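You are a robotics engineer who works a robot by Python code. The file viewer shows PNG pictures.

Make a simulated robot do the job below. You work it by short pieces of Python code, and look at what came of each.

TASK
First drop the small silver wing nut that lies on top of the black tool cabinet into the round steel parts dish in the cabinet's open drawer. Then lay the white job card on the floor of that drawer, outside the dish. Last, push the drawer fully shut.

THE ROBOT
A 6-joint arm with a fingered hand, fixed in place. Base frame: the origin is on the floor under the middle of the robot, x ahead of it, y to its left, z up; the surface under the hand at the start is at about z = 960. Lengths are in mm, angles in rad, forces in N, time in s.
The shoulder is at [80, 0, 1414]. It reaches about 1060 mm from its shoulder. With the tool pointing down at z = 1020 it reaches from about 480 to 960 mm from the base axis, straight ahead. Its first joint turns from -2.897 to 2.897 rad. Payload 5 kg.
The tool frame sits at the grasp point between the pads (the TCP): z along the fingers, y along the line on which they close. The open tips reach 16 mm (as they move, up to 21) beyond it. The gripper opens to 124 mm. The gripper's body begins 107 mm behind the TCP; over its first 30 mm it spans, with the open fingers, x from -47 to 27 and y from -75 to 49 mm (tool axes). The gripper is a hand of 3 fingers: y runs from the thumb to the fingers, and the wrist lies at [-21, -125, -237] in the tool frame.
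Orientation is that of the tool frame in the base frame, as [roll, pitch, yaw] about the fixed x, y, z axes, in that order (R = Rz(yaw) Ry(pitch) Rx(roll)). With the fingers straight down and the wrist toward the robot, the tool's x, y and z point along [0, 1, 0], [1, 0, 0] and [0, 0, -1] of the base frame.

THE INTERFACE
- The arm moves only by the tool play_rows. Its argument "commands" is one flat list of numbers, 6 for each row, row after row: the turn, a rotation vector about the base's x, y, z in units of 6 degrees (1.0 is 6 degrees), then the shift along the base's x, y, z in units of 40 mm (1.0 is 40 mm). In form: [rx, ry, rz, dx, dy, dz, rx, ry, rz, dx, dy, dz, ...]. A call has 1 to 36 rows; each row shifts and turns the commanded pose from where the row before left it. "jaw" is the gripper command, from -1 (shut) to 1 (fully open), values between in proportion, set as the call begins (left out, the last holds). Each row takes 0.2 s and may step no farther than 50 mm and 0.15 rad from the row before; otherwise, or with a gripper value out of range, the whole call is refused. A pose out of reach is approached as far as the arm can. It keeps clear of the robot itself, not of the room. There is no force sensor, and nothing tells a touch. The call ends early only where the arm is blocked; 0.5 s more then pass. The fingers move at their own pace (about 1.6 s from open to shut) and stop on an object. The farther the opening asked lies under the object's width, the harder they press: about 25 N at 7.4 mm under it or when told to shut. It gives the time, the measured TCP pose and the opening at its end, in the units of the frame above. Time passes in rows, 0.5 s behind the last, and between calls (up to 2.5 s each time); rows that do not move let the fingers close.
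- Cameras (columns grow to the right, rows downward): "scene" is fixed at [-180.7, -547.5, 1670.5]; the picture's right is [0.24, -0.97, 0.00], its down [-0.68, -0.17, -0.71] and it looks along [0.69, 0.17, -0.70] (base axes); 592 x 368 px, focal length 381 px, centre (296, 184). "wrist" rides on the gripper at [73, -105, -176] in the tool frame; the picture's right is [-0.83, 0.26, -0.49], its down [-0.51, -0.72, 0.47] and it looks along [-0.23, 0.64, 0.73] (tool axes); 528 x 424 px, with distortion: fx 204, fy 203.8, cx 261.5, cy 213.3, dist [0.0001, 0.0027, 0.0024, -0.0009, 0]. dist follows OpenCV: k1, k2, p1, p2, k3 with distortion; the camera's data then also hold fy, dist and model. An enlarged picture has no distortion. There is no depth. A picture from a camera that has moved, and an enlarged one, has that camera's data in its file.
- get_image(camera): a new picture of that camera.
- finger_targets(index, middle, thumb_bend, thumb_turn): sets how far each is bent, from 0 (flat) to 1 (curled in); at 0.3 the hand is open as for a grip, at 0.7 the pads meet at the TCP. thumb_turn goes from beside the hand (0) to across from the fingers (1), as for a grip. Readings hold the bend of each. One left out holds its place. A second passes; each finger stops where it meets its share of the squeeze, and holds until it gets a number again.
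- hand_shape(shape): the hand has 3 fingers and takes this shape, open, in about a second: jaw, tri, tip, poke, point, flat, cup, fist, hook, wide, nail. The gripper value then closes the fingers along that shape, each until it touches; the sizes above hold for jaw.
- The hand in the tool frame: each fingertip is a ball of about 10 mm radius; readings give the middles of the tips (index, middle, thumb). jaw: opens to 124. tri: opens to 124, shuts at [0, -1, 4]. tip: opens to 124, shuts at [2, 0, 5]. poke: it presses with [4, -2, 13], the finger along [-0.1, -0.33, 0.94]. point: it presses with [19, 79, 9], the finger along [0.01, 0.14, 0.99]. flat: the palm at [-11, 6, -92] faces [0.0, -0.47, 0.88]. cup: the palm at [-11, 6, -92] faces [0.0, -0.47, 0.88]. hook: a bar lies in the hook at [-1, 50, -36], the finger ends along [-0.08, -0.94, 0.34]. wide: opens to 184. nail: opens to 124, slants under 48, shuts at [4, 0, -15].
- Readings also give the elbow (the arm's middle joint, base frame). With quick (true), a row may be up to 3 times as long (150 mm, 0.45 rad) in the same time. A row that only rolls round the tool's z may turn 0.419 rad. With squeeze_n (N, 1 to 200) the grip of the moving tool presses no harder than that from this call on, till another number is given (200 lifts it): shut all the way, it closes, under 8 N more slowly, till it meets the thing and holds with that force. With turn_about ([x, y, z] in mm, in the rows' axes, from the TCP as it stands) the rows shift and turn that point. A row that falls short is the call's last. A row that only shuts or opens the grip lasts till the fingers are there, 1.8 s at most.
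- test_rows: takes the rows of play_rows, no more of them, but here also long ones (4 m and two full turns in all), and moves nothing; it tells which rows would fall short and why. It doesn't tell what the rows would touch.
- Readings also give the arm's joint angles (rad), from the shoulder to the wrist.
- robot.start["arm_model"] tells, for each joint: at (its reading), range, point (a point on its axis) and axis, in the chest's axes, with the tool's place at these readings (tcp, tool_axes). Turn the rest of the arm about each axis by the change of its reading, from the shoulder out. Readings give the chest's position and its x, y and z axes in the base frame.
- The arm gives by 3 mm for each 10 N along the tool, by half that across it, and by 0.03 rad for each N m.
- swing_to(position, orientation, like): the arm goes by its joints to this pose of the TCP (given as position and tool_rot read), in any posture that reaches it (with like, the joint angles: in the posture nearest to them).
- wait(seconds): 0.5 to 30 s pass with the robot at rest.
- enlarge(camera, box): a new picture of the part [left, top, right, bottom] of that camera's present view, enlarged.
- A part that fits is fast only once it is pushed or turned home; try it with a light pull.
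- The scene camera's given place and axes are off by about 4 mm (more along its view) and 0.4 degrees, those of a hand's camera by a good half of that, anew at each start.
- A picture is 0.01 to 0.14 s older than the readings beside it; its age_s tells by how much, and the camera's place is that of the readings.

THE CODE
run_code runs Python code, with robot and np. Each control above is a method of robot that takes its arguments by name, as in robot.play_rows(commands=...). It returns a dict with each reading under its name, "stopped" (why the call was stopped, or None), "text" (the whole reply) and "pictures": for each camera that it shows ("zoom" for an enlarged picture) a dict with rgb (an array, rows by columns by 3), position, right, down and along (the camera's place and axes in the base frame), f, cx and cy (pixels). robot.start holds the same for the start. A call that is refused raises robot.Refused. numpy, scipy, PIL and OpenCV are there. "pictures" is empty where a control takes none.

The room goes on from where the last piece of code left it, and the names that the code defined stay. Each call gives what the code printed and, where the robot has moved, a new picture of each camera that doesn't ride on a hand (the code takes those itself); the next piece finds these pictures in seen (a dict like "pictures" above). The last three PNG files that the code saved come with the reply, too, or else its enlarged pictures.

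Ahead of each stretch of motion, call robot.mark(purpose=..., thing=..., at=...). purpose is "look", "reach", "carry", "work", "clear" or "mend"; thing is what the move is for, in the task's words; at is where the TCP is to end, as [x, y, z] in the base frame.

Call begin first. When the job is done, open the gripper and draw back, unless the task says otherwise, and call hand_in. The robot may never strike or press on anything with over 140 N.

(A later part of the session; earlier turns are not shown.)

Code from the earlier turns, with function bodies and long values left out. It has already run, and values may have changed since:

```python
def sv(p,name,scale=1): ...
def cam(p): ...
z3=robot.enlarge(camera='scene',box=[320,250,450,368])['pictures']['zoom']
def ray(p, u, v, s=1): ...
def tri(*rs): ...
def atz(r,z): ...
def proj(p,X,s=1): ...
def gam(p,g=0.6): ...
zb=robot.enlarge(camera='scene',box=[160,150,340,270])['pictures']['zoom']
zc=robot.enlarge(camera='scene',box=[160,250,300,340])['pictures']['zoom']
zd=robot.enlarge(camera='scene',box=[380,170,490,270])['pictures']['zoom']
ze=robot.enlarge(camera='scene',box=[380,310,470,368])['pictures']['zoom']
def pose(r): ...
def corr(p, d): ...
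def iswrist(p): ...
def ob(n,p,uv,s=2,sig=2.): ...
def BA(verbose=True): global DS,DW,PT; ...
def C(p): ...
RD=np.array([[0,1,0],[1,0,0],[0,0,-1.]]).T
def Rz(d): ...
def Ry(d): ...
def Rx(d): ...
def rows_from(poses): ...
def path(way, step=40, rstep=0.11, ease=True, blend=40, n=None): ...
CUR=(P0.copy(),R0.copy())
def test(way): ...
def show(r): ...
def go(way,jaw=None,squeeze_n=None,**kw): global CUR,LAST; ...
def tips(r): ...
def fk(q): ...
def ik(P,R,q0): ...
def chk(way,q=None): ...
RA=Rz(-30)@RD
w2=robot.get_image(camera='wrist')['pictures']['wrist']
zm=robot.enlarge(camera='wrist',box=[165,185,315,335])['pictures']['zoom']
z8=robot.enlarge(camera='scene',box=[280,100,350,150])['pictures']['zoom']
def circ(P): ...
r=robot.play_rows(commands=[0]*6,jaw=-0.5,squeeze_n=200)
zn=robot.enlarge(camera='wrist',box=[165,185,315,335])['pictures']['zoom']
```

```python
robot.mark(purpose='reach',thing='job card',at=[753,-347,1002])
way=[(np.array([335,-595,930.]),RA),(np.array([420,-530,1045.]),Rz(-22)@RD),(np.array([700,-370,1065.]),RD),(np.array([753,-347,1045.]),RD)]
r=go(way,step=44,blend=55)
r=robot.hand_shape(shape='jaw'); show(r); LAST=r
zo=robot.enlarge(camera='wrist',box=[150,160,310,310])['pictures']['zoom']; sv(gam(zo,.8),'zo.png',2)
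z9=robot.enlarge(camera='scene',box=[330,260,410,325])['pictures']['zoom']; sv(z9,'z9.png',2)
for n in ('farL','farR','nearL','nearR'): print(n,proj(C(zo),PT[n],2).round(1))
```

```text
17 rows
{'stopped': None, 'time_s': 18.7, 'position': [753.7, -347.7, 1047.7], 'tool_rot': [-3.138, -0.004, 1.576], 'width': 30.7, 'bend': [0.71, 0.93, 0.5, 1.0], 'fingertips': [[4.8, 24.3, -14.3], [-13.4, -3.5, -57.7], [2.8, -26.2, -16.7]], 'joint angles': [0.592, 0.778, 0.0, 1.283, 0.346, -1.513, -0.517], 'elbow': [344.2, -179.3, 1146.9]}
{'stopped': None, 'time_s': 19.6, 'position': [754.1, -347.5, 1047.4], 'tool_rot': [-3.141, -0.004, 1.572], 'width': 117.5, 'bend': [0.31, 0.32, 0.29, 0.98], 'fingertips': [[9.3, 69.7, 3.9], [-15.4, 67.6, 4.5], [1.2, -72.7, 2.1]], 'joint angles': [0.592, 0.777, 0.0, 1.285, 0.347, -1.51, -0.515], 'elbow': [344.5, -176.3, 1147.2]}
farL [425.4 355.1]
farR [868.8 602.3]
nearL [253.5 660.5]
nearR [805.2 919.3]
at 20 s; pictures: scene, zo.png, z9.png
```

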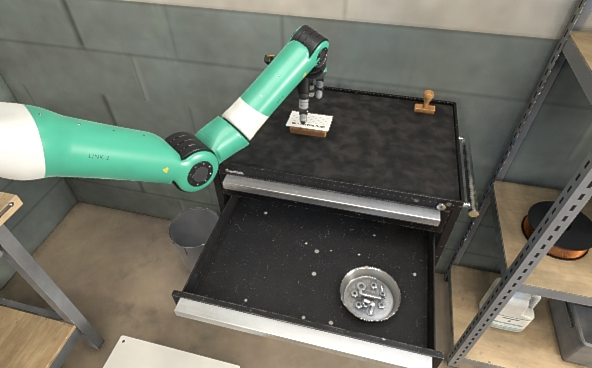

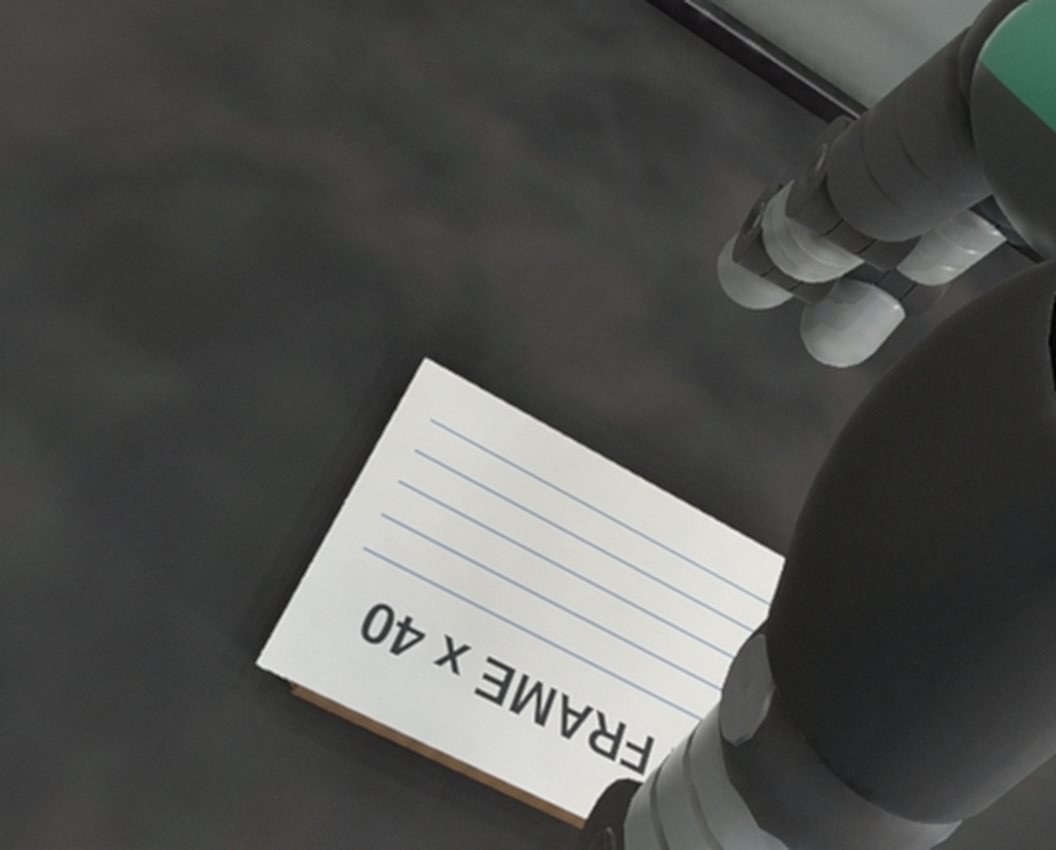

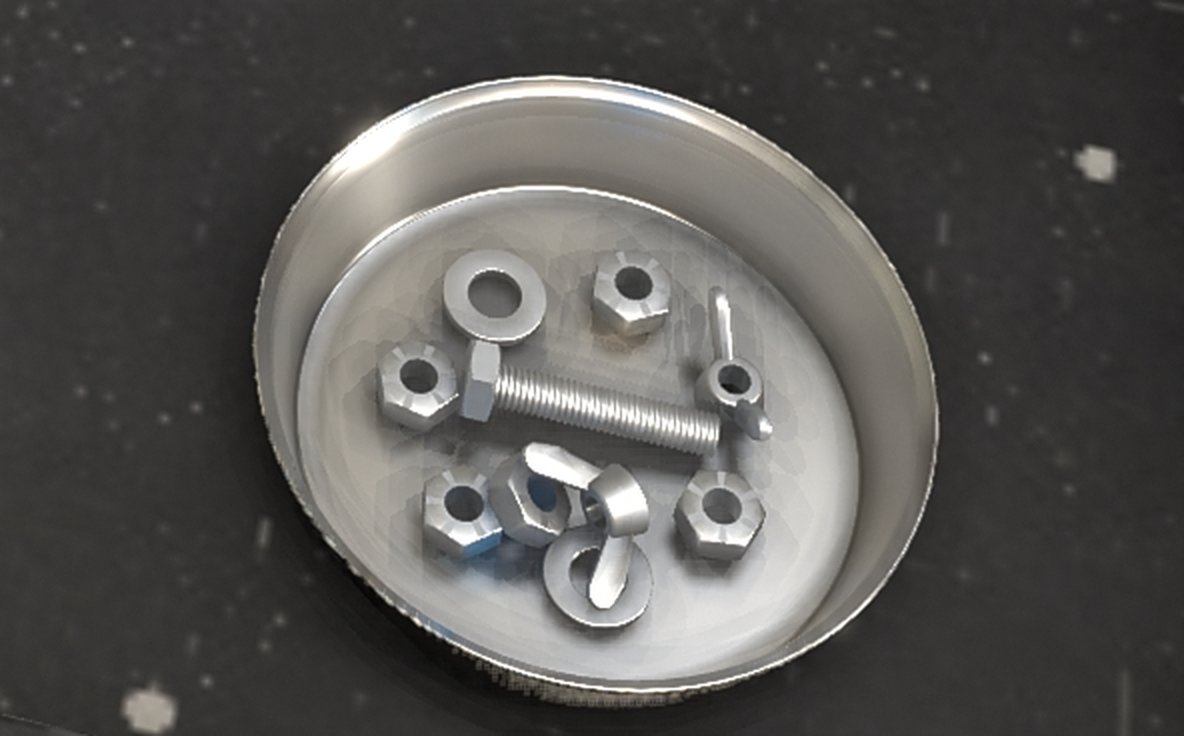

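```python
ob('farL',zo,(426,357),sig=3); ob('nearL',zo,(256,663),sig=3); BA(False)
print([PT[n].round(1) for n in ('farL','farR','nearL','nearR')])
r=go([(np.array([753,-347.5,1001.]),RD)],jaw=0.46,step=14)
print(tips(r))
zp=robot.enlarge(camera='wrist',box=[170,160,330,330])['pictures']['zoom']; sv(gam(zp,.8),'zp.png',2)
z10=robot.enlarge(camera='scene',box=[275,90,355,145])['pictures']['zoom']; sv(gam(z10,.8),'z10.png',2)
```

```text
[array([ 790.1, -285.8,  994.5]), array([ 790.9, -412.5,  993.2]), array([ 714.9, -285.7,  993.1]), array([ 715.4, -412.8,  992.4])]
5 rows
{'stopped': None, 'time_s': 21.1, 'position': [753.4, -347.5, 1000.7], 'tool_rot': [-3.141, -0.004, 1.572], 'width': 83.2, 'bend': [0.44, 0.44, 0.43, 0.99], 'fingertips': [[8.0, 48.6, 6.0], [-15.6, 49.9, 5.6], [-0.2, -46.5, 5.3]], 'joint angles': [0.593, 0.735, 0.0, 1.234, 0.351, -1.422, -0.548], 'elbow': [333.9, -172.7, 1128.9]}
[[ 802.  -339.4  994.7]
 [ 803.3 -363.   995. ]
 [ 706.9 -347.7  995.4]]
at 21 s; pictures: scene, zp.png, z10.png
```

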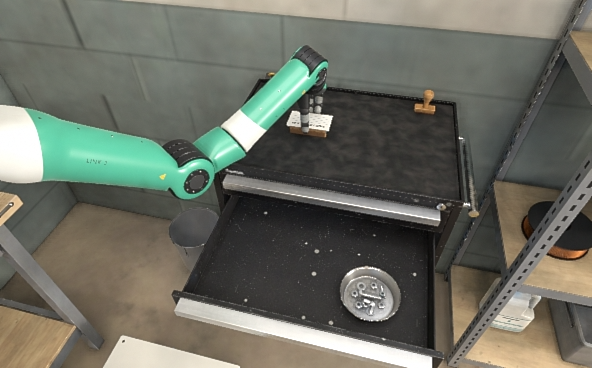

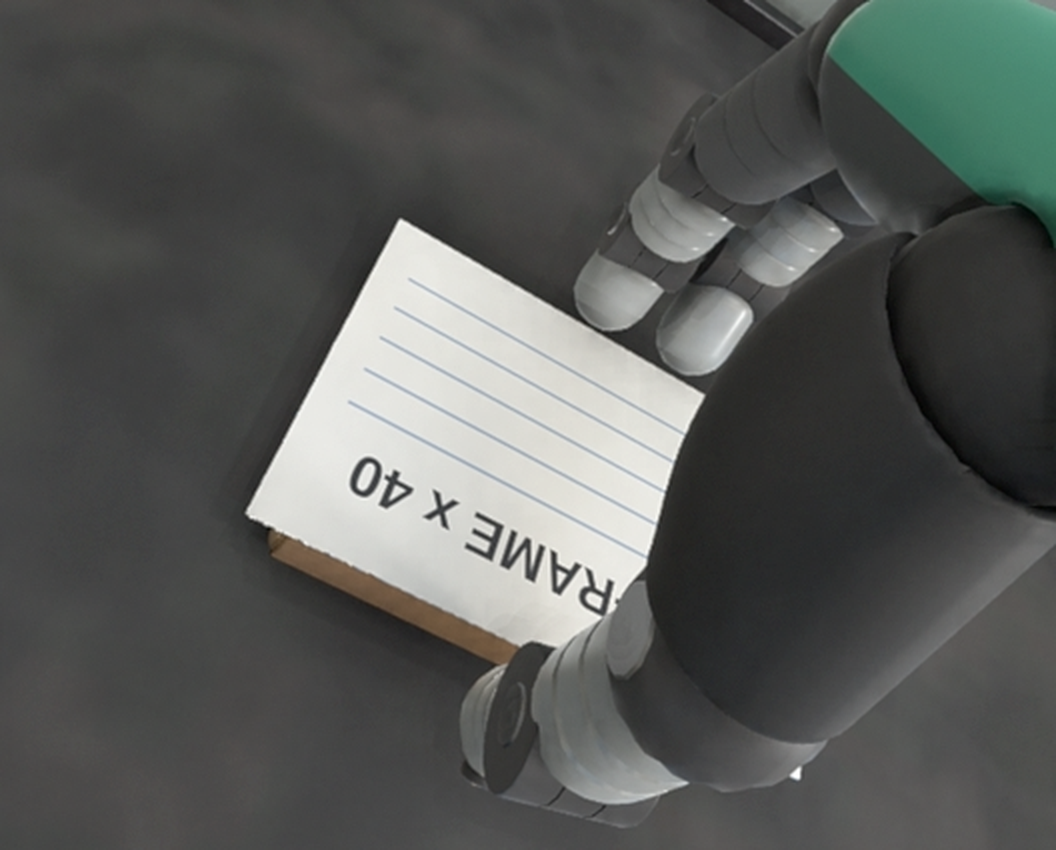

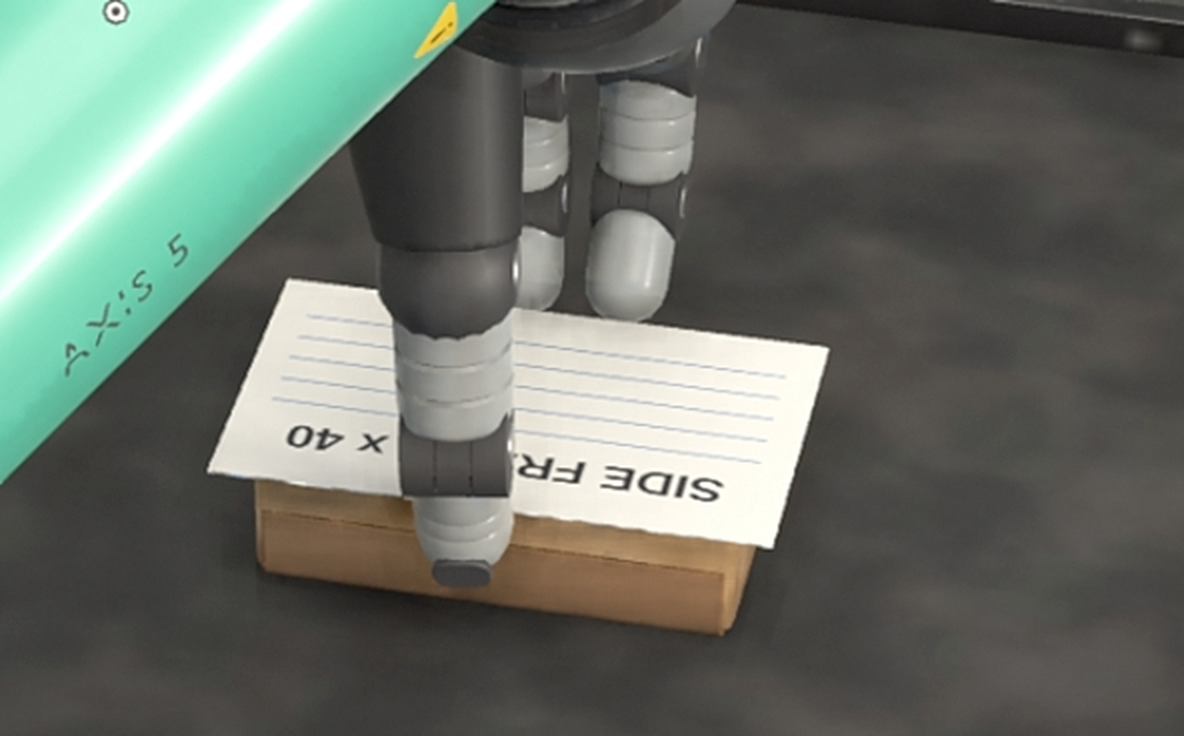

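```python
r=robot.get_image(camera='wrist'); print(r['text'])
for n in ('farL','farR','nearL','nearR'): print(n,proj(C(z10),PT[n],2).round(1),proj(C(zp),PT[n],2).round(1))
for t in tips(LAST): print(proj(C(z10),t,2).round(1),proj(C(zp),t,2).round(1))
print(tri(ray(C(z10),627,280,2),ray(C(zp),697,335,2)))
zq=robot.enlarge(camera='wrist',box=[240,190,300,245])['pictures']['zoom']; sv(gam(zq,.8),'zq.png',2)
z11=robot.enlarge(camera='scene',box=[285,100,340,140])['pictures']['zoom']; sv(gam(z11,.8),'z11.png',2)
```

```text
taken
farL [289.2 281.4] [395.1 224.8]
farR [827.7 355.3] [831.8 481.5]
nearL [205.1 473.9] [230.1 522.7]
nearR [768.3 553.7] [789.9 795.5]
[525.4 281.8] [606.9 303.4]
[626.3 290.7] [687.3 345.9]
[468.7 524.6] [517.1 706.6]
(array([ 805.2, -363.1,  997.4]), array([0.7, 0.7]))
at 21 s; pictures: zq.png, z11.png
```

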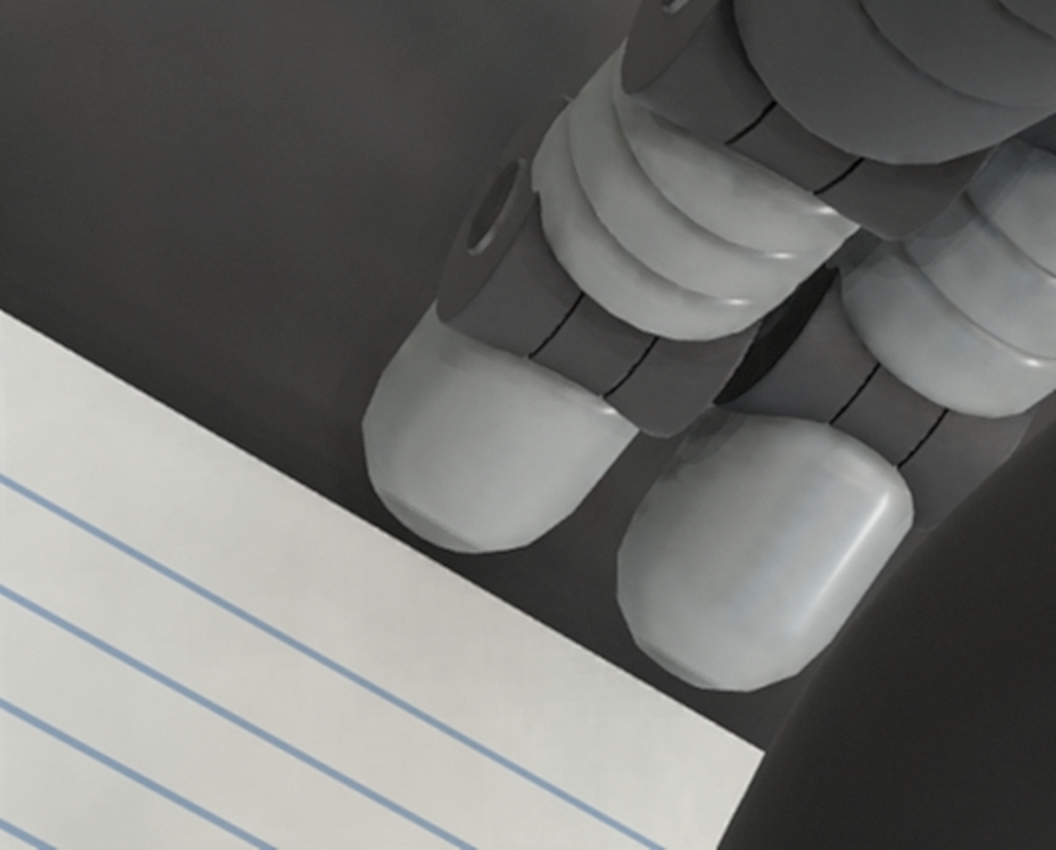

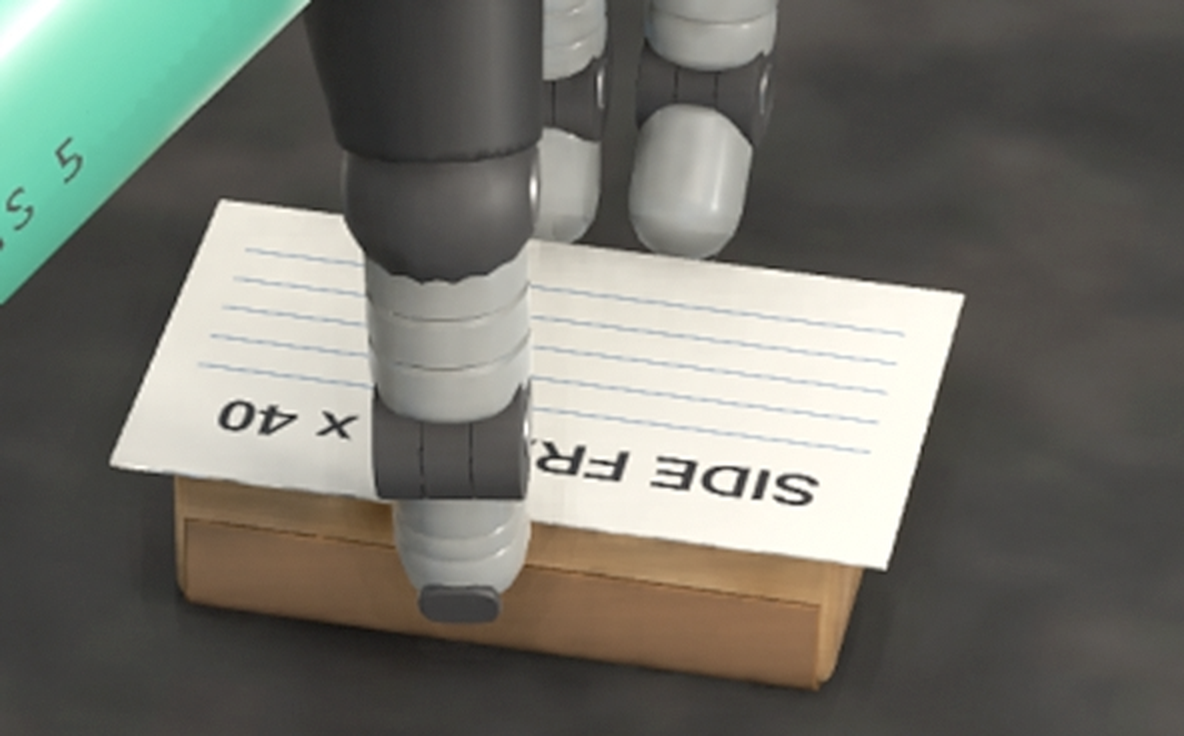

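```python
print('nearL',tri(ray(C(z11),109,465,2),ray(C(zp),246,513,2)))
print('farL',tri(ray(C(z11),220,199,2),ray(C(zp),400,218,2)))
print('nearR',tri(ray(C(z11),887,570,2),ray(C(zp),800,780,2)), atz(ray(C(z11),887,570,2),992.4))
print('farR',atz(ray(C(z11),965,294,2),993.2))
print('blockL',tri(ray(C(z11),187,601,2),ray(C(zp),273,556,2)))
print('middle',tri(ray(C(z11),686,203,2),ray(C(zq),730,578,2)))
print('index',tri(ray(C(z11),544,190,2),ray(C(zq),475,441,2)))
for uv in [(0,311),(764,752)]: print('edge',atz(ray(C(zq),*uv,2),993.5))
```

```text
nearL (array([ 717.5, -286.5,  992.2]), array([1., 1.]))
farL (array([ 792.2, -285.6,  994.3]), array([0.6, 0.6]))
nearR (array([ 718.6, -413.9,  992.4]), array([0.8, 0.8])) [ 717.5 -413.6  992.4]
farR [ 794.  -412.5  993.2]
blockL (array([ 722.8, -297.6,  962.9]), array([1., 1.]))
middle (array([ 804.6, -363. ,  996.9]), array([0.2, 0.2]))
index (array([ 803.5, -338.8,  996.5]), array([0.2, 0.2]))
edge [ 793.1 -301.1  993.5]
edge [ 793.9 -371.5  993.5]
at 21 s; pictures: none, as the robot has not moved
```

```python
r=go([(CUR[0]+[0.3,0,-4.5],RD)],jaw=0.53,n=1,ease=False)
print(tips(r))
r=robot.play_rows(commands=[0]*6,jaw=0.2,squeeze_n=4); show(r); LAST=r; print(tips(r))
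zq2=robot.enlarge(camera='wrist',box=[170,160,330,330])['pictures']['zoom']; sv(gam(zq2,.8),'zq2.png',2)
z12=robot.enlarge(camera='scene',box=[285,100,340,140])['pictures']['zoom']; sv(gam(z12,.8),'z12.png',2)
```

```text
1 rows
{'stopped': None, 'time_s': 21.8, 'position': [753.3, -348.0, 995.3], 'tool_rot': [-3.141, -0.004, 1.572], 'width': 93.2, 'bend': [0.39, 0.39, 0.41, 0.99], 'fingertips': [[8.8, 57.3, 4.7], [-15.5, 57.5, 4.9], [0.1, -57.4, 3.5]], 'joint angles': [0.593, 0.731, 0.0, 1.227, 0.351, -1.412, -0.552], 'elbow': [334.7, -171.9, 1133.5]}
[[ 810.6 -339.1  990.6]
 [ 810.8 -363.4  990.3]
 [ 695.9 -348.   991.8]]
{'stopped': None, 'time_s': 23.1, 'position': [753.2, -347.9, 995.3], 'tool_rot': [-3.141, -0.004, 1.572], 'width': 74.1, 'bend': [0.46, 0.46, 0.46, 1.0], 'fingertips': [[8.2, 46.5, 5.1], [-16.1, 47.1, 4.7], [-0.6, -49.0, 3.5]], 'joint angles': [0.593, 0.731, 0.0, 1.229, 0.351, -1.412, -0.552], 'elbow': [335.4, -170.9, 1132.4]}
[[ 799.7 -339.6  990.2]
 [ 800.3 -363.9  990.5]
 [ 704.2 -348.5  991.8]]
at 23 s; pictures: scene, zq2.png, z12.png
```

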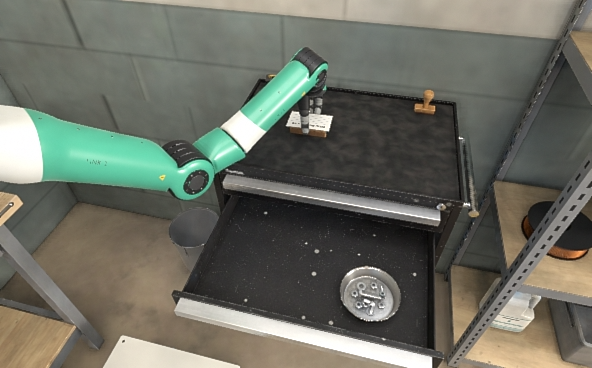

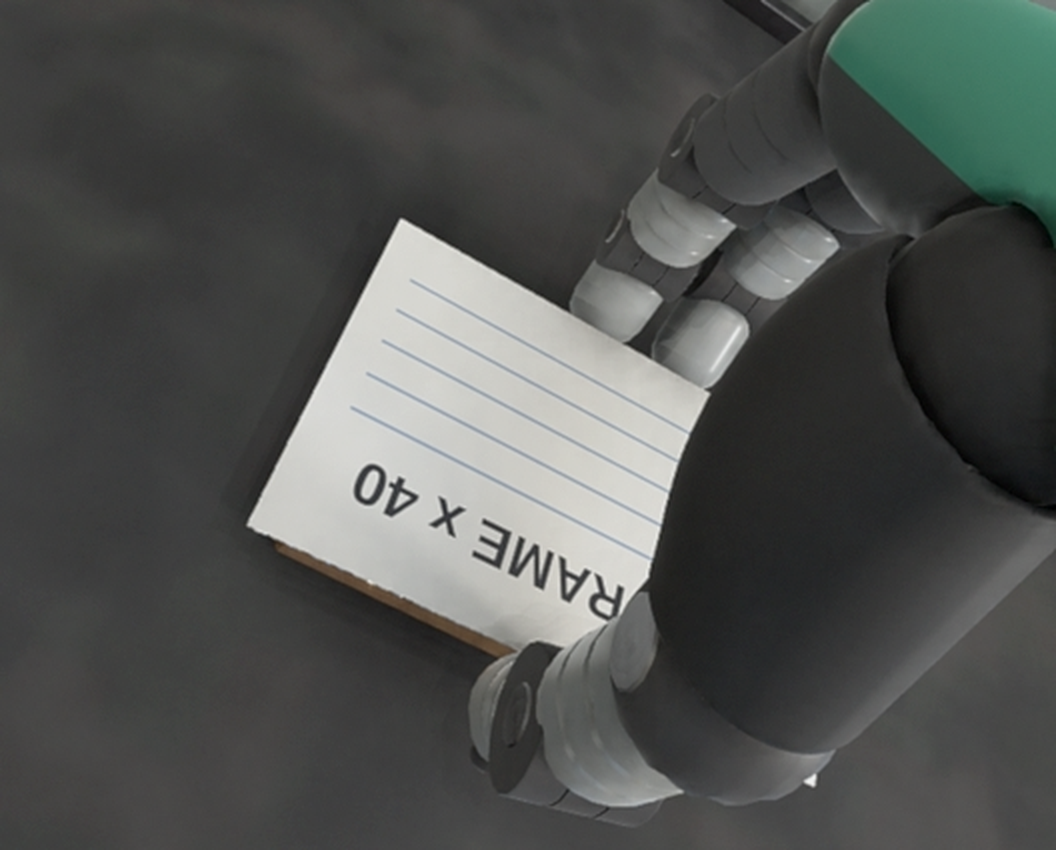

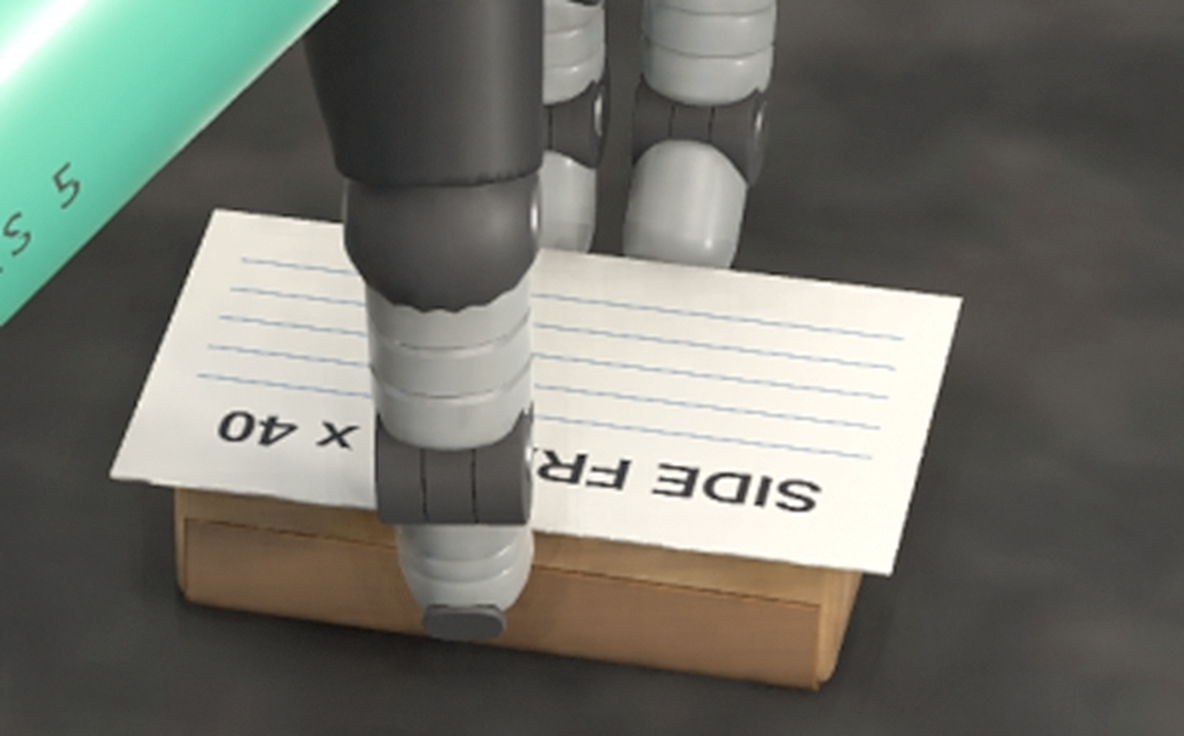

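```python
robot.mark(purpose='carry',thing='job card',at=[370,-350,775])
r=go([(CUR[0]+[0,0,36],RD)],jaw=0.08,squeeze_n=4,n=5)
print(tips(r))
zr=robot.enlarge(camera='wrist',box=[170,160,330,330])['pictures']['zoom']; sv(gam(zr,.8),'zr.png',2)
z13=robot.enlarge(camera='scene',box=[275,90,355,145])['pictures']['zoom']; sv(gam(z13,.8),'z13.png',2)
```

```text
5 rows
{'stopped': None, 'time_s': 24.5, 'position': [754.1, -347.0, 1033.5], 'tool_rot': [-3.141, -0.004, 1.572], 'width': 72.4, 'bend': [0.47, 0.46, 0.47, 1.0], 'fingertips': [[7.1, 46.3, 5.4], [-15.6, 47.5, 3.9], [0.1, -47.1, 4.0]], 'joint angles': [0.593, 0.764, 0.0, 1.271, 0.347, -1.484, -0.527], 'elbow': [342.5, -175.0, 1142.3]}
[[ 800.4 -339.8 1028.1]
 [ 801.6 -362.5 1029.5]
 [ 707.  -346.9 1029.5]]
at 24 s; pictures: scene, zr.png, z13.png
```

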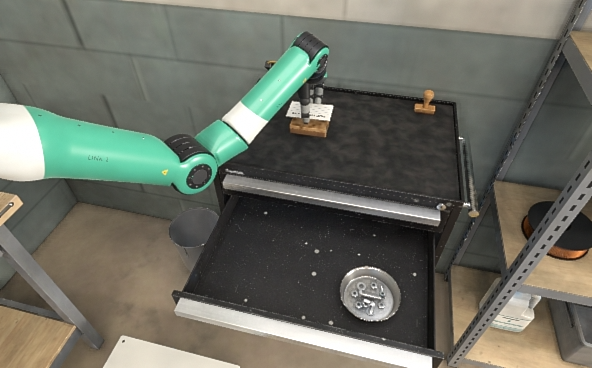

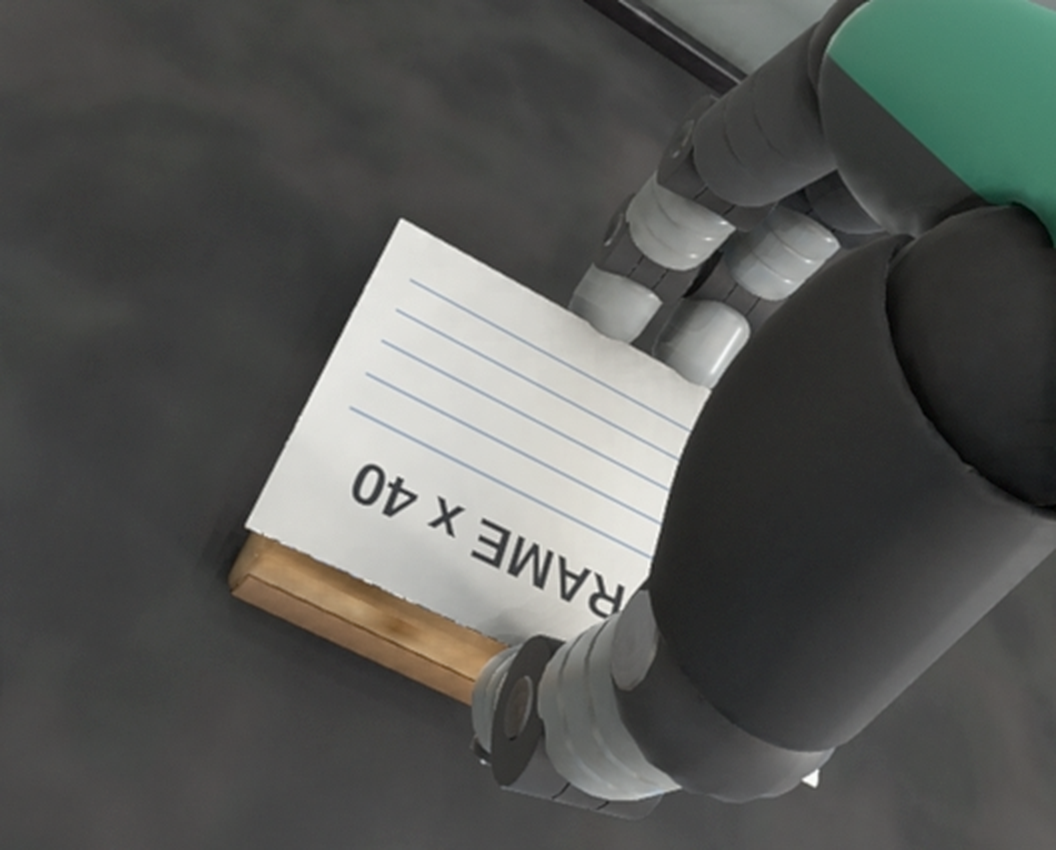

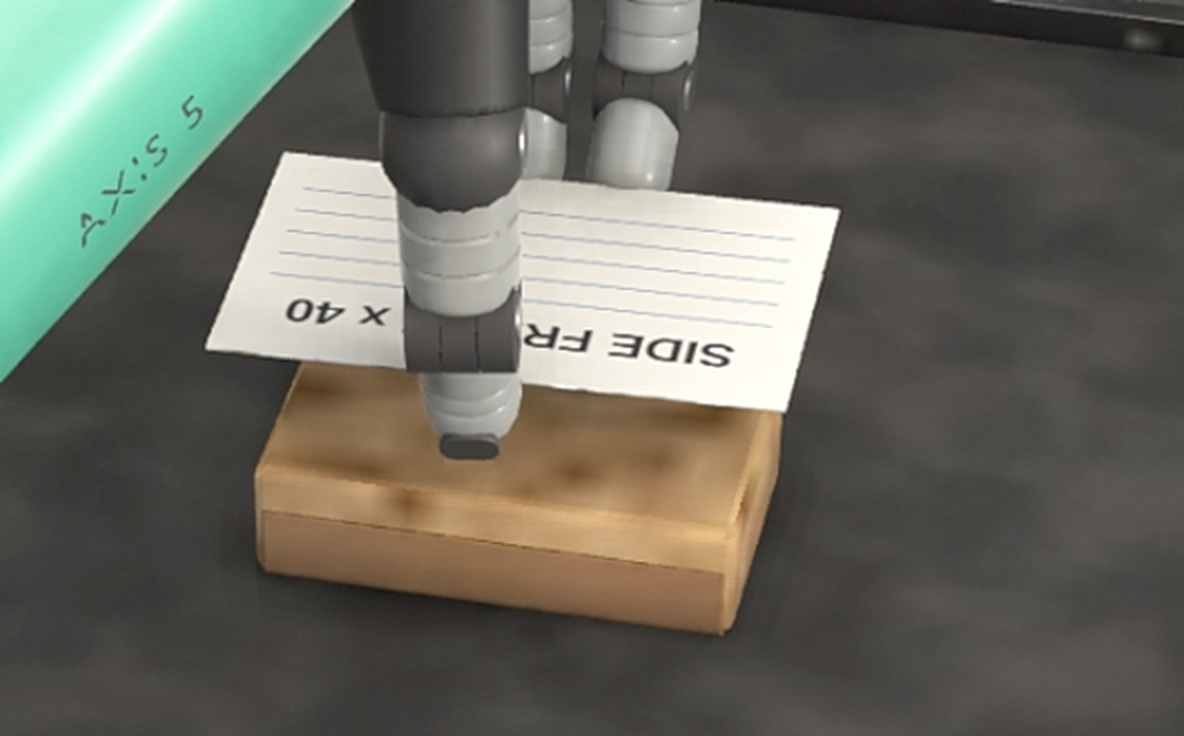

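```python
way=[(np.array([700,-355,1045.]),RD),(np.array([430,-385,1040.]),RD),(np.array([372,-390,930.]),RD),(np.array([372,-390,810.]),RD)]
chk(way+[((372,-390,776),RD)])
robot.mark(purpose='carry',thing='job card',at=[372,-390,777])
poses=path([CUR]+way,step=36,blend=55)
poses+=[(np.array([372,-390,z]),RD) for z in (796.,785.,779.)]
t=robot.test_rows(commands=rows_from(poses)); print(t['text'])
if t['text'].startswith('every row'):
    r=robot.play_rows(commands=rows_from(poses)); CUR=poses[-1]; LAST=r; show(r); print(tips(r))
    w3=robot.get_image(camera='wrist')['pictures']['wrist']; sv(gam(w3,.8),'w3.png',2)
    zs=robot.enlarge(camera='wrist',box=[170,160,330,330])['pictures']['zoom']; sv(gam(zs,.8),'zs.png',2)
    z14=robot.enlarge(camera='scene',box=[235,225,335,305])['pictures']['zoom']; sv(gam(z14,.8),'z14.png',2)
```

```text
[ 700. -355. 1045.] q [ 0.65  0.68 -0.    1.47  0.37 -1.6  -0.53] elbow [ 312. -177. 1115.] wrist [ 575. -376. 1282.]
[ 430. -385. 1040.] q [ 1.06  0.35  0.    2.03  0.6  -1.96 -0.71] elbow [ 168. -159. 1038.] wrist [ 305. -406. 1277.]
[ 372. -390.  930.] q [ 1.18  0.17  0.    1.95  0.61 -1.79 -0.95] elbow [ 121. -101. 1011.] wrist [ 247. -411. 1167.]
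[ 372. -390.  810.] q [ 1.18  0.09  0.    1.71  0.59 -1.53 -1.13] elbow [ 108.  -71. 1004.] wrist [ 247. -411. 1047.]
[ 372 -390  776] q [ 1.18  0.08  0.    1.62  0.6  -1.45 -1.18] elbow [ 108.  -69. 1003.] wrist [ 247. -411. 1013.]
every row is in reach
fingertips at the last pose, as now bent (base frame): [[418.0, -383.0, 774.0], [420.0, -407.0, 775.0], [326.0, -391.0, 776.0]]
{'stopped': None, 'time_s': 28.7, 'position': [372.3, -391.6, 778.6], 'tool_rot': [-3.141, -0.004, 1.572], 'width': 72.4, 'bend': [0.47, 0.46, 0.47, 1.0], 'fingertips': [[7.1, 46.3, 5.4], [-16.8, 45.1, 5.2], [0.1, -47.1, 4.0]], 'joint angles': [1.185, 0.089, 0.0, 1.621, 0.597, -1.463, -1.176], 'elbow': [107.9, -71.5, 1001.9]}
[[ 418.6 -384.4  773.2]
 [ 417.4 -408.3  773.3]
 [ 325.2 -391.5  774.6]]
at 29 s; pictures: scene, w3.png, zs.png, z14.png
```

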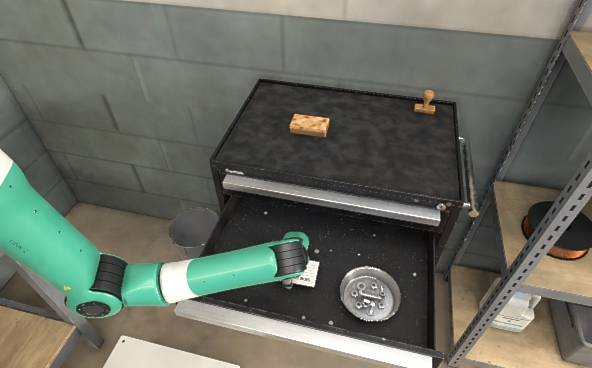

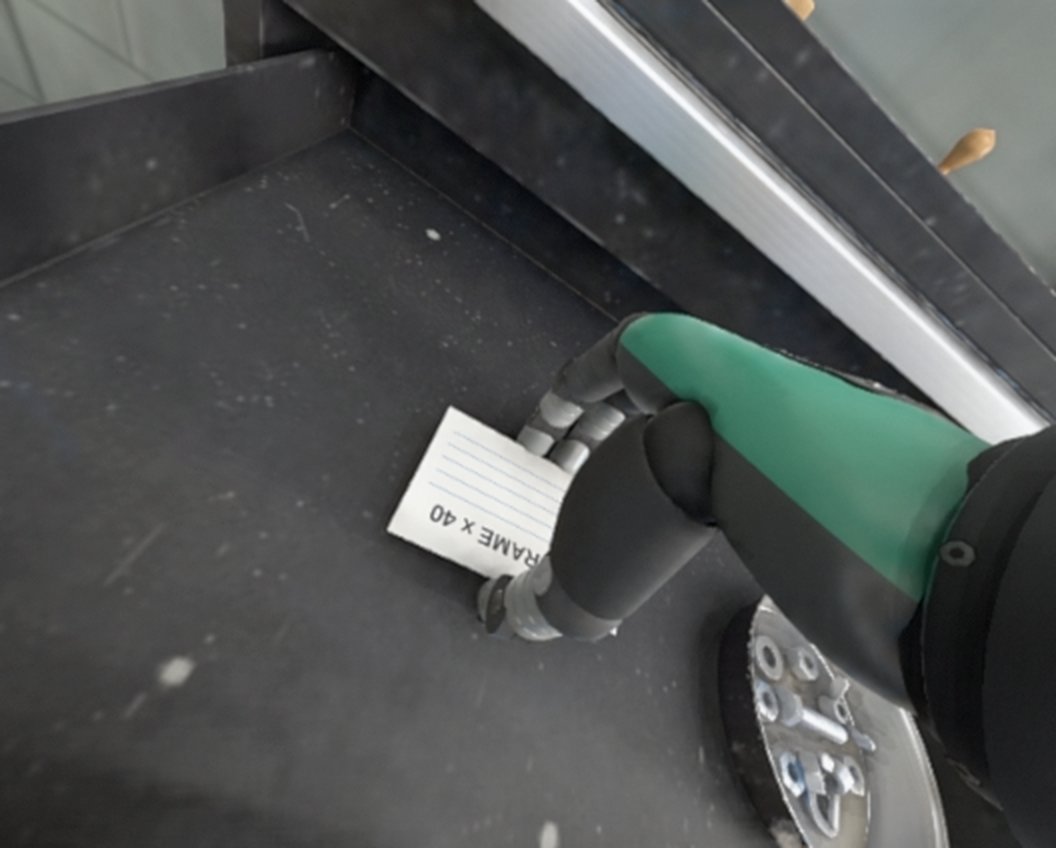

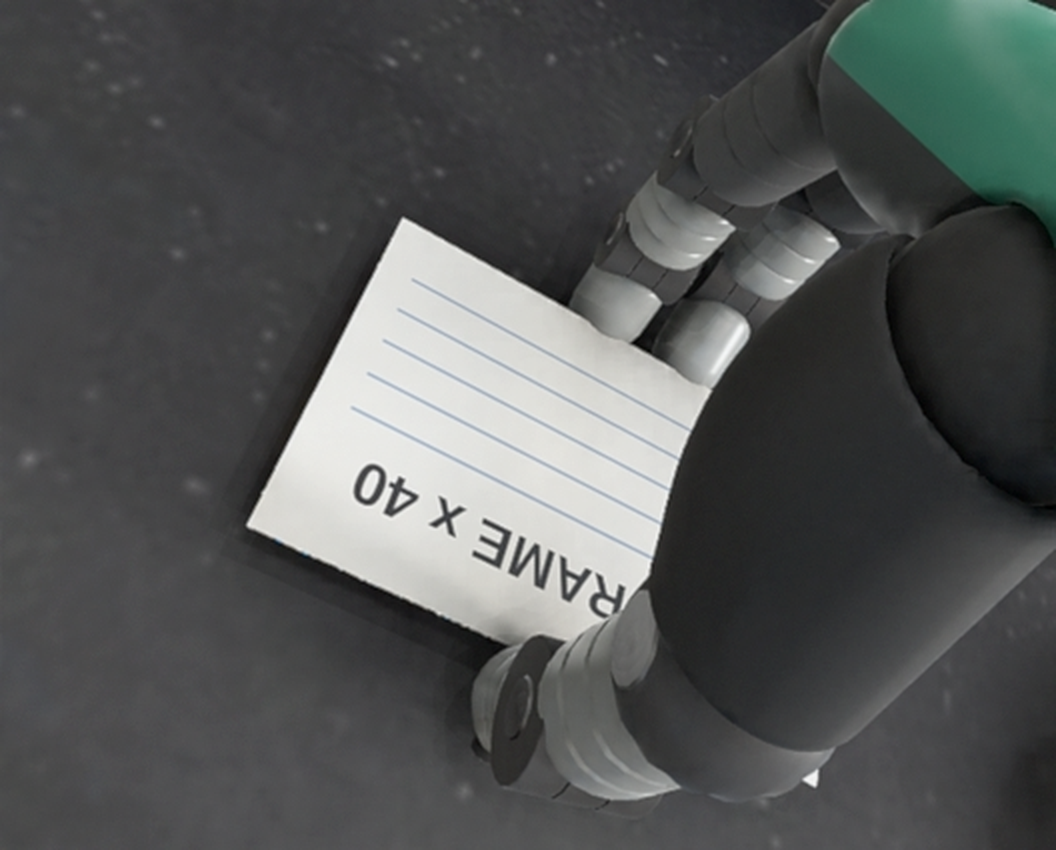

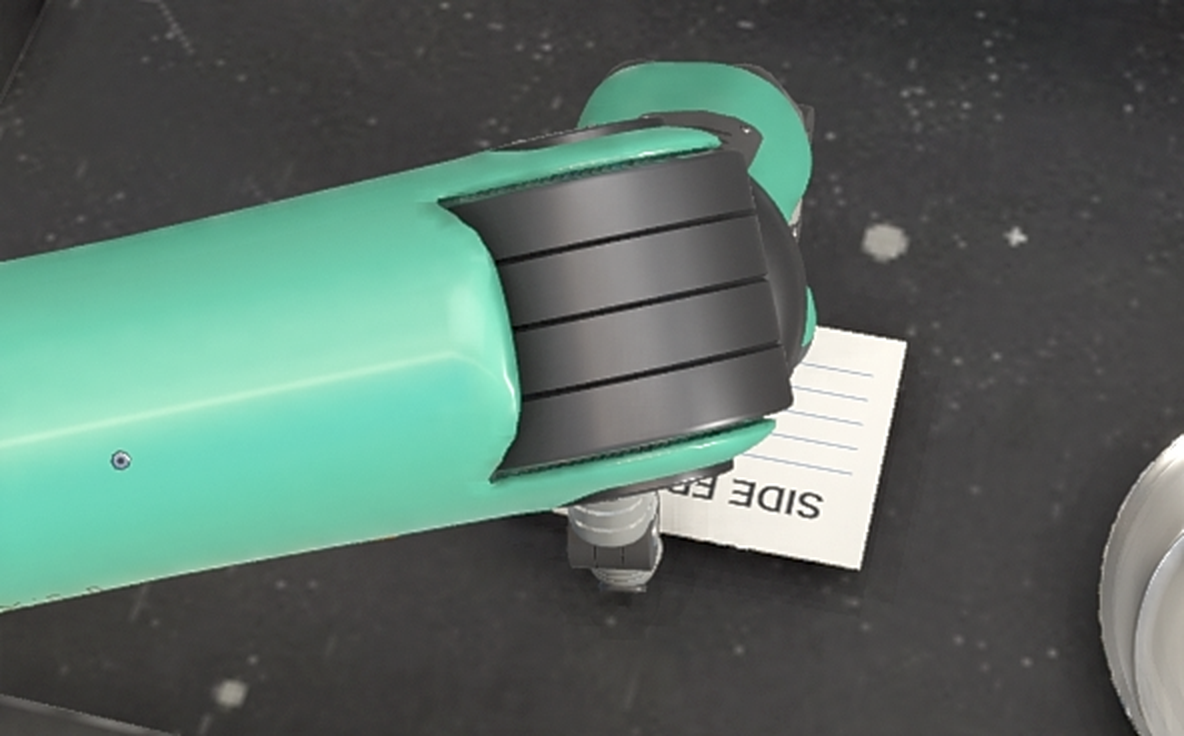

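```python
ob('sp6',w3,(433,234),sig=1.5); ob('sp6',zb,(688,386))
ob('sp7',w3,(176,670),sig=1.5); ob('sp7',zc,(719,411))
BA(False)
for n in sorted(PT):
    if n[:2] in('sp','oh','op','hR','hL','td'): print(n,PT[n].round(1))
# the open drawer's handle
for uv in [(137,494),(188,391)]: print(atz(ray(C(zc),*uv,2),834))
o,d=ray(C(zc),154,534,2); print('lip bottom',(o+d*(160-o[0])/d[0]).round(1))
```

```text
hL [ 503.4 -158.4  926.9]
hR [ 503.5 -740.6  926.4]
hRb [ 504.3 -740.7  902.9]
ohR [ 196.3 -740.2  834.2]
opR [ 198.4 -764.4  835.2]
sp1 [ 476.7 -403.   760. ]
sp2 [ 460.3 -438.1  755. ]
sp3 [ 384.1 -446.5  757. ]
sp4 [ 256.5 -516.5  758.8]
sp5 [ 474.7 -558.2  757.9]
sp6 [ 563.1 -252.   758. ]
sp7 [ 265.6 -289.4  755.4]
tdRb [ 541.5 -765.3  837.4]
[ 163.9 -158.1  834. ]
[ 196.9 -157.8  834. ]
lip bottom [ 160.  -161.4  818.8]
at 29 s; pictures: none, as the robot has not moved
```

```python
robot.mark(purpose='carry',thing='job card',at=[372,-390,775])
r=go([(CUR[0]+[0,0,-4],RD)],n=1,ease=False)
robot.mark(purpose='clear',thing='job card',at=[372,-390,775])
r=robot.play_rows(commands=[0]*6,jaw=0.62); show(r); LAST=r; print(tips(r))
zt=robot.enlarge(camera='wrist',box=[170,160,330,330])['pictures']['zoom']; sv(gam(zt,.8),'zt.png',2)
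def RT(th,yaw=0): return Rz(yaw)@Ry(-th)@RD
print(RT(45).round(2))
chk([((365,-392,880),RD),((250,-400,905),RT(10)),((130,-410,900),RT(22)),((122,-415,820),RT(25)),((250,-415,820),RT(35)),((400,-415,820),RT(45)),((485,-415,820),RT(45))])
```

```text
1 rows
{'stopped': None, 'time_s': 29.2, 'position': [373.6, -390.7, 773.4], 'tool_rot': [-3.141, -0.004, 1.572], 'width': 72.4, 'bend': [0.47, 0.46, 0.47, 1.0], 'fingertips': [[7.1, 46.3, 5.4], [-15.5, 45.8, 3.3], [0.1, -47.1, 4.0]], 'joint angles': [1.185, 0.089, 0.0, 1.613, 0.599, -1.454, -1.182], 'elbow': [110.7, -68.9, 1006.4]}
{'stopped': None, 'time_s': 30.7, 'position': [373.7, -390.9, 773.8], 'tool_rot': [3.14, -0.004, 1.572], 'width': 99.9, 'bend': [0.38, 0.36, 0.38, 0.99], 'fingertips': [[9.1, 58.7, 5.0], [-16.2, 62.2, 4.6], [0.6, -60.9, 3.7]], 'joint angles': [1.185, 0.087, 0.0, 1.613, 0.599, -1.454, -1.183], 'elbow': [107.9, -68.8, 1004.9]}
[[ 432.4 -381.7  768.9]
 [ 435.9 -407.   769.2]
 [ 312.8 -390.4  770. ]]
[[ 0.    0.71  0.71]
 [ 1.    0.    0.  ]
 [ 0.    0.71 -0.71]]
[ 365 -392  880] q [ 1.2   0.12  0.    1.86  0.6  -1.69 -1.04] elbow [ 112.  -84. 1006.] wrist [ 240. -413. 1117.]
[ 250 -400  905] q [ 1.56  0.07  0.    1.92  0.86 -1.84 -1.24] elbow [  81.  -69. 1002.] wrist [  86. -421. 1117.]
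[ 130 -410  900] q [ 1.92  0.13 -0.    1.73  1.1  -2.01 -1.49] elbow [  48.  -89. 1007.] wrist [ -75. -431. 1073.]
[ 122 -415  820] q [ 1.95  0.14  0.    1.46  1.06 -1.92 -1.72] elbow [  44.  -93. 1009.] wrist [ -91. -436.  982.]
[ 250 -415  820] q [ 1.73  0.09 -0.    1.43  1.25 -1.7  -1.67] elbow [  68.  -76. 1004.] wrist [  12. -436.  943.]
[ 400 -415  820] q [ 1.43  0.11  0.    1.28  1.46 -1.4  -1.73] elbow [  92.  -85. 1006.] wrist [ 144. -436.  900.]
[ 485 -415  820] q [ 1.24  0.16  0.    1.21  1.49 -1.22 -1.73] elbow [ 115. -102. 1011.] wrist [ 229. -436.  900.]
at 31 s; pictures: scene, zt.png
```

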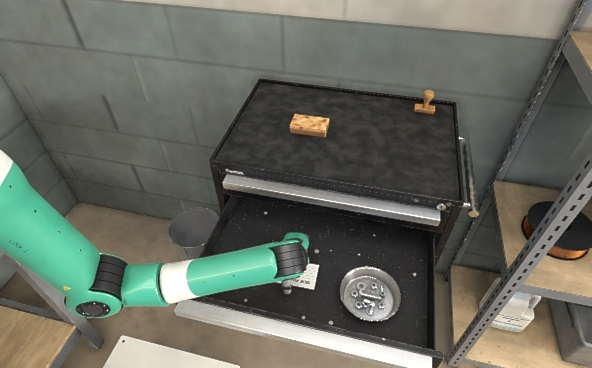

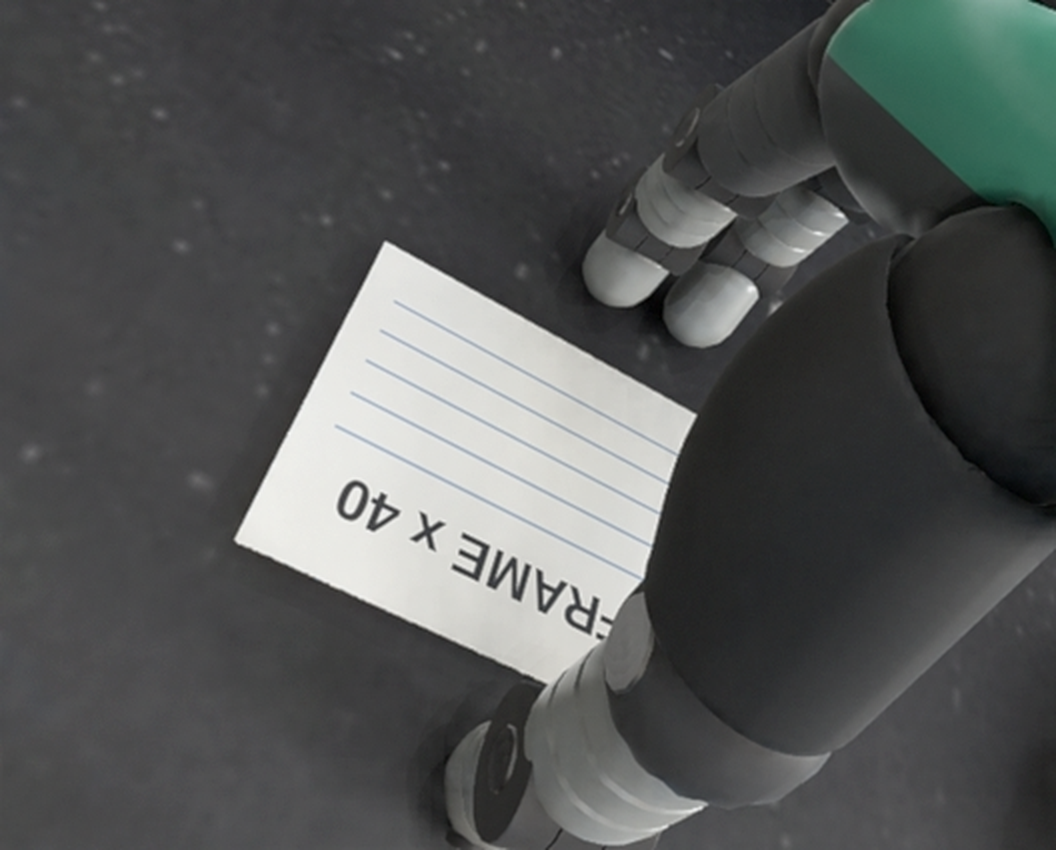

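```python
up=path([CUR,(np.array([368,-391,865.]),RD)],step=38)
way=[(np.array([320,-400,890.]),RT(6,-4)),(np.array([125,-425,888.]),RT(27,-12)),(np.array([120,-430,820.]),RT(30,-12))]
nx=path([up[-1]]+way,step=36,blend=32)
chk(nx[::2]+[nx[-1]])
t=robot.test_rows(commands=rows_from(up+nx[1:])); print(t['text'])
if t['text'].startswith('every row'):
    robot.mark(purpose='clear',thing='job card',at=[368,-391,865])
    r=robot.play_rows(commands=rows_from(up)); show(r); CUR=up[-1]
    robot.mark(purpose='reach',thing='drawer',at=[120,-430,820])
    r=robot.play_rows(commands=rows_from(nx),jaw=-1,squeeze_n=200); show(r); CUR=nx[-1]; LAST=r; print(tips(r))
    w4=robot.get_image(camera='wrist')['pictures']['wrist']; sv(gam(w4,.8),'w4.png',2)
    z15=robot.enlarge(camera='scene',box=[220,240,410,368])['pictures']['zoom']; sv(gam(z15,.8),'z15.png',2)
```

```text
[ 368. -391.  865.] q [ 1.19  0.11 -0.    1.83  0.6  -1.65 -1.05] elbow [ 111.  -80. 1006.] wrist [ 243. -412. 1102.]
[ 320. -399.  886.] q [ 1.35  0.06  0.    1.91  0.72 -1.68 -1.1 ] elbow [  94.  -65. 1002.] wrist [ 171. -411. 1109.]
[ 251. -409.  889.] q [ 1.59  0.02  0.    1.91  0.89 -1.72 -1.23] elbow [  79.  -49. 1000.] wrist [  73. -408. 1091.]
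[ 181. -418.  889.] q [ 1.82  0.03 -0.    1.83  1.05 -1.78 -1.37] elbow [  67.  -51. 1000.] wrist [ -22. -404. 1066.]
[ 126. -426.  871.] q [ 1.98  0.07 -0.    1.67  1.15 -1.82 -1.51] elbow [  53.  -62. 1002.] wrist [ -94. -401. 1024.]
[ 120. -430.  820.] q [ 2.    0.09 -0.    1.48  1.16 -1.78 -1.66] elbow [  48.  -70. 1004.] wrist [-106. -404.  963.]
[ 120. -430.  820.] q [ 2.    0.09 -0.    1.48  1.16 -1.78 -1.66] elbow [  48.  -70. 1004.] wrist [-106. -404.  963.]
every row is in reach
fingertips at the last pose, as now bent (base frame): [[175.0, -433.0, 845.0], [172.0, -458.0, 846.0], [70.0, -420.0, 787.0]]
{'stopped': None, 'time_s': 31.9, 'position': [368.4, -391.8, 864.2], 'tool_rot': [-3.141, -0.003, 1.572], 'width': 99.0, 'bend': [0.38, 0.37, 0.38, 0.98], 'fingertips': [[9.1, 58.7, 5.0], [-16.9, 59.9, 5.7], [0.6, -60.9, 3.7]], 'joint angles': [1.194, 0.117, 0.0, 1.822, 0.597, -1.653, -1.056], 'elbow': [113.9, -83.1, 1004.8]}
{'stopped': None, 'time_s': 34.4, 'position': [120.6, -430.9, 819.6], 'tool_rot': [2.614, 0.001, 1.364], 'width': 33.9, 'bend': [0.61, 0.61, 0.57, 1.0], 'fingertips': [[8.1, 22.8, 4.6], [-14.7, 24.1, 5.1], [0.2, -30.3, 2.6]], 'joint angles': [2.0, 0.094, 0.0, 1.471, 1.162, -1.773, -1.663], 'elbow': [44.6, -71.3, 1002.8]}
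[[ 143.8 -427.5  827.1]
 [ 140.5 -450.1  827.3]
 [  96.3 -425.6  802.1]]
at 35 s; pictures: scene, w4.png, z15.png
```

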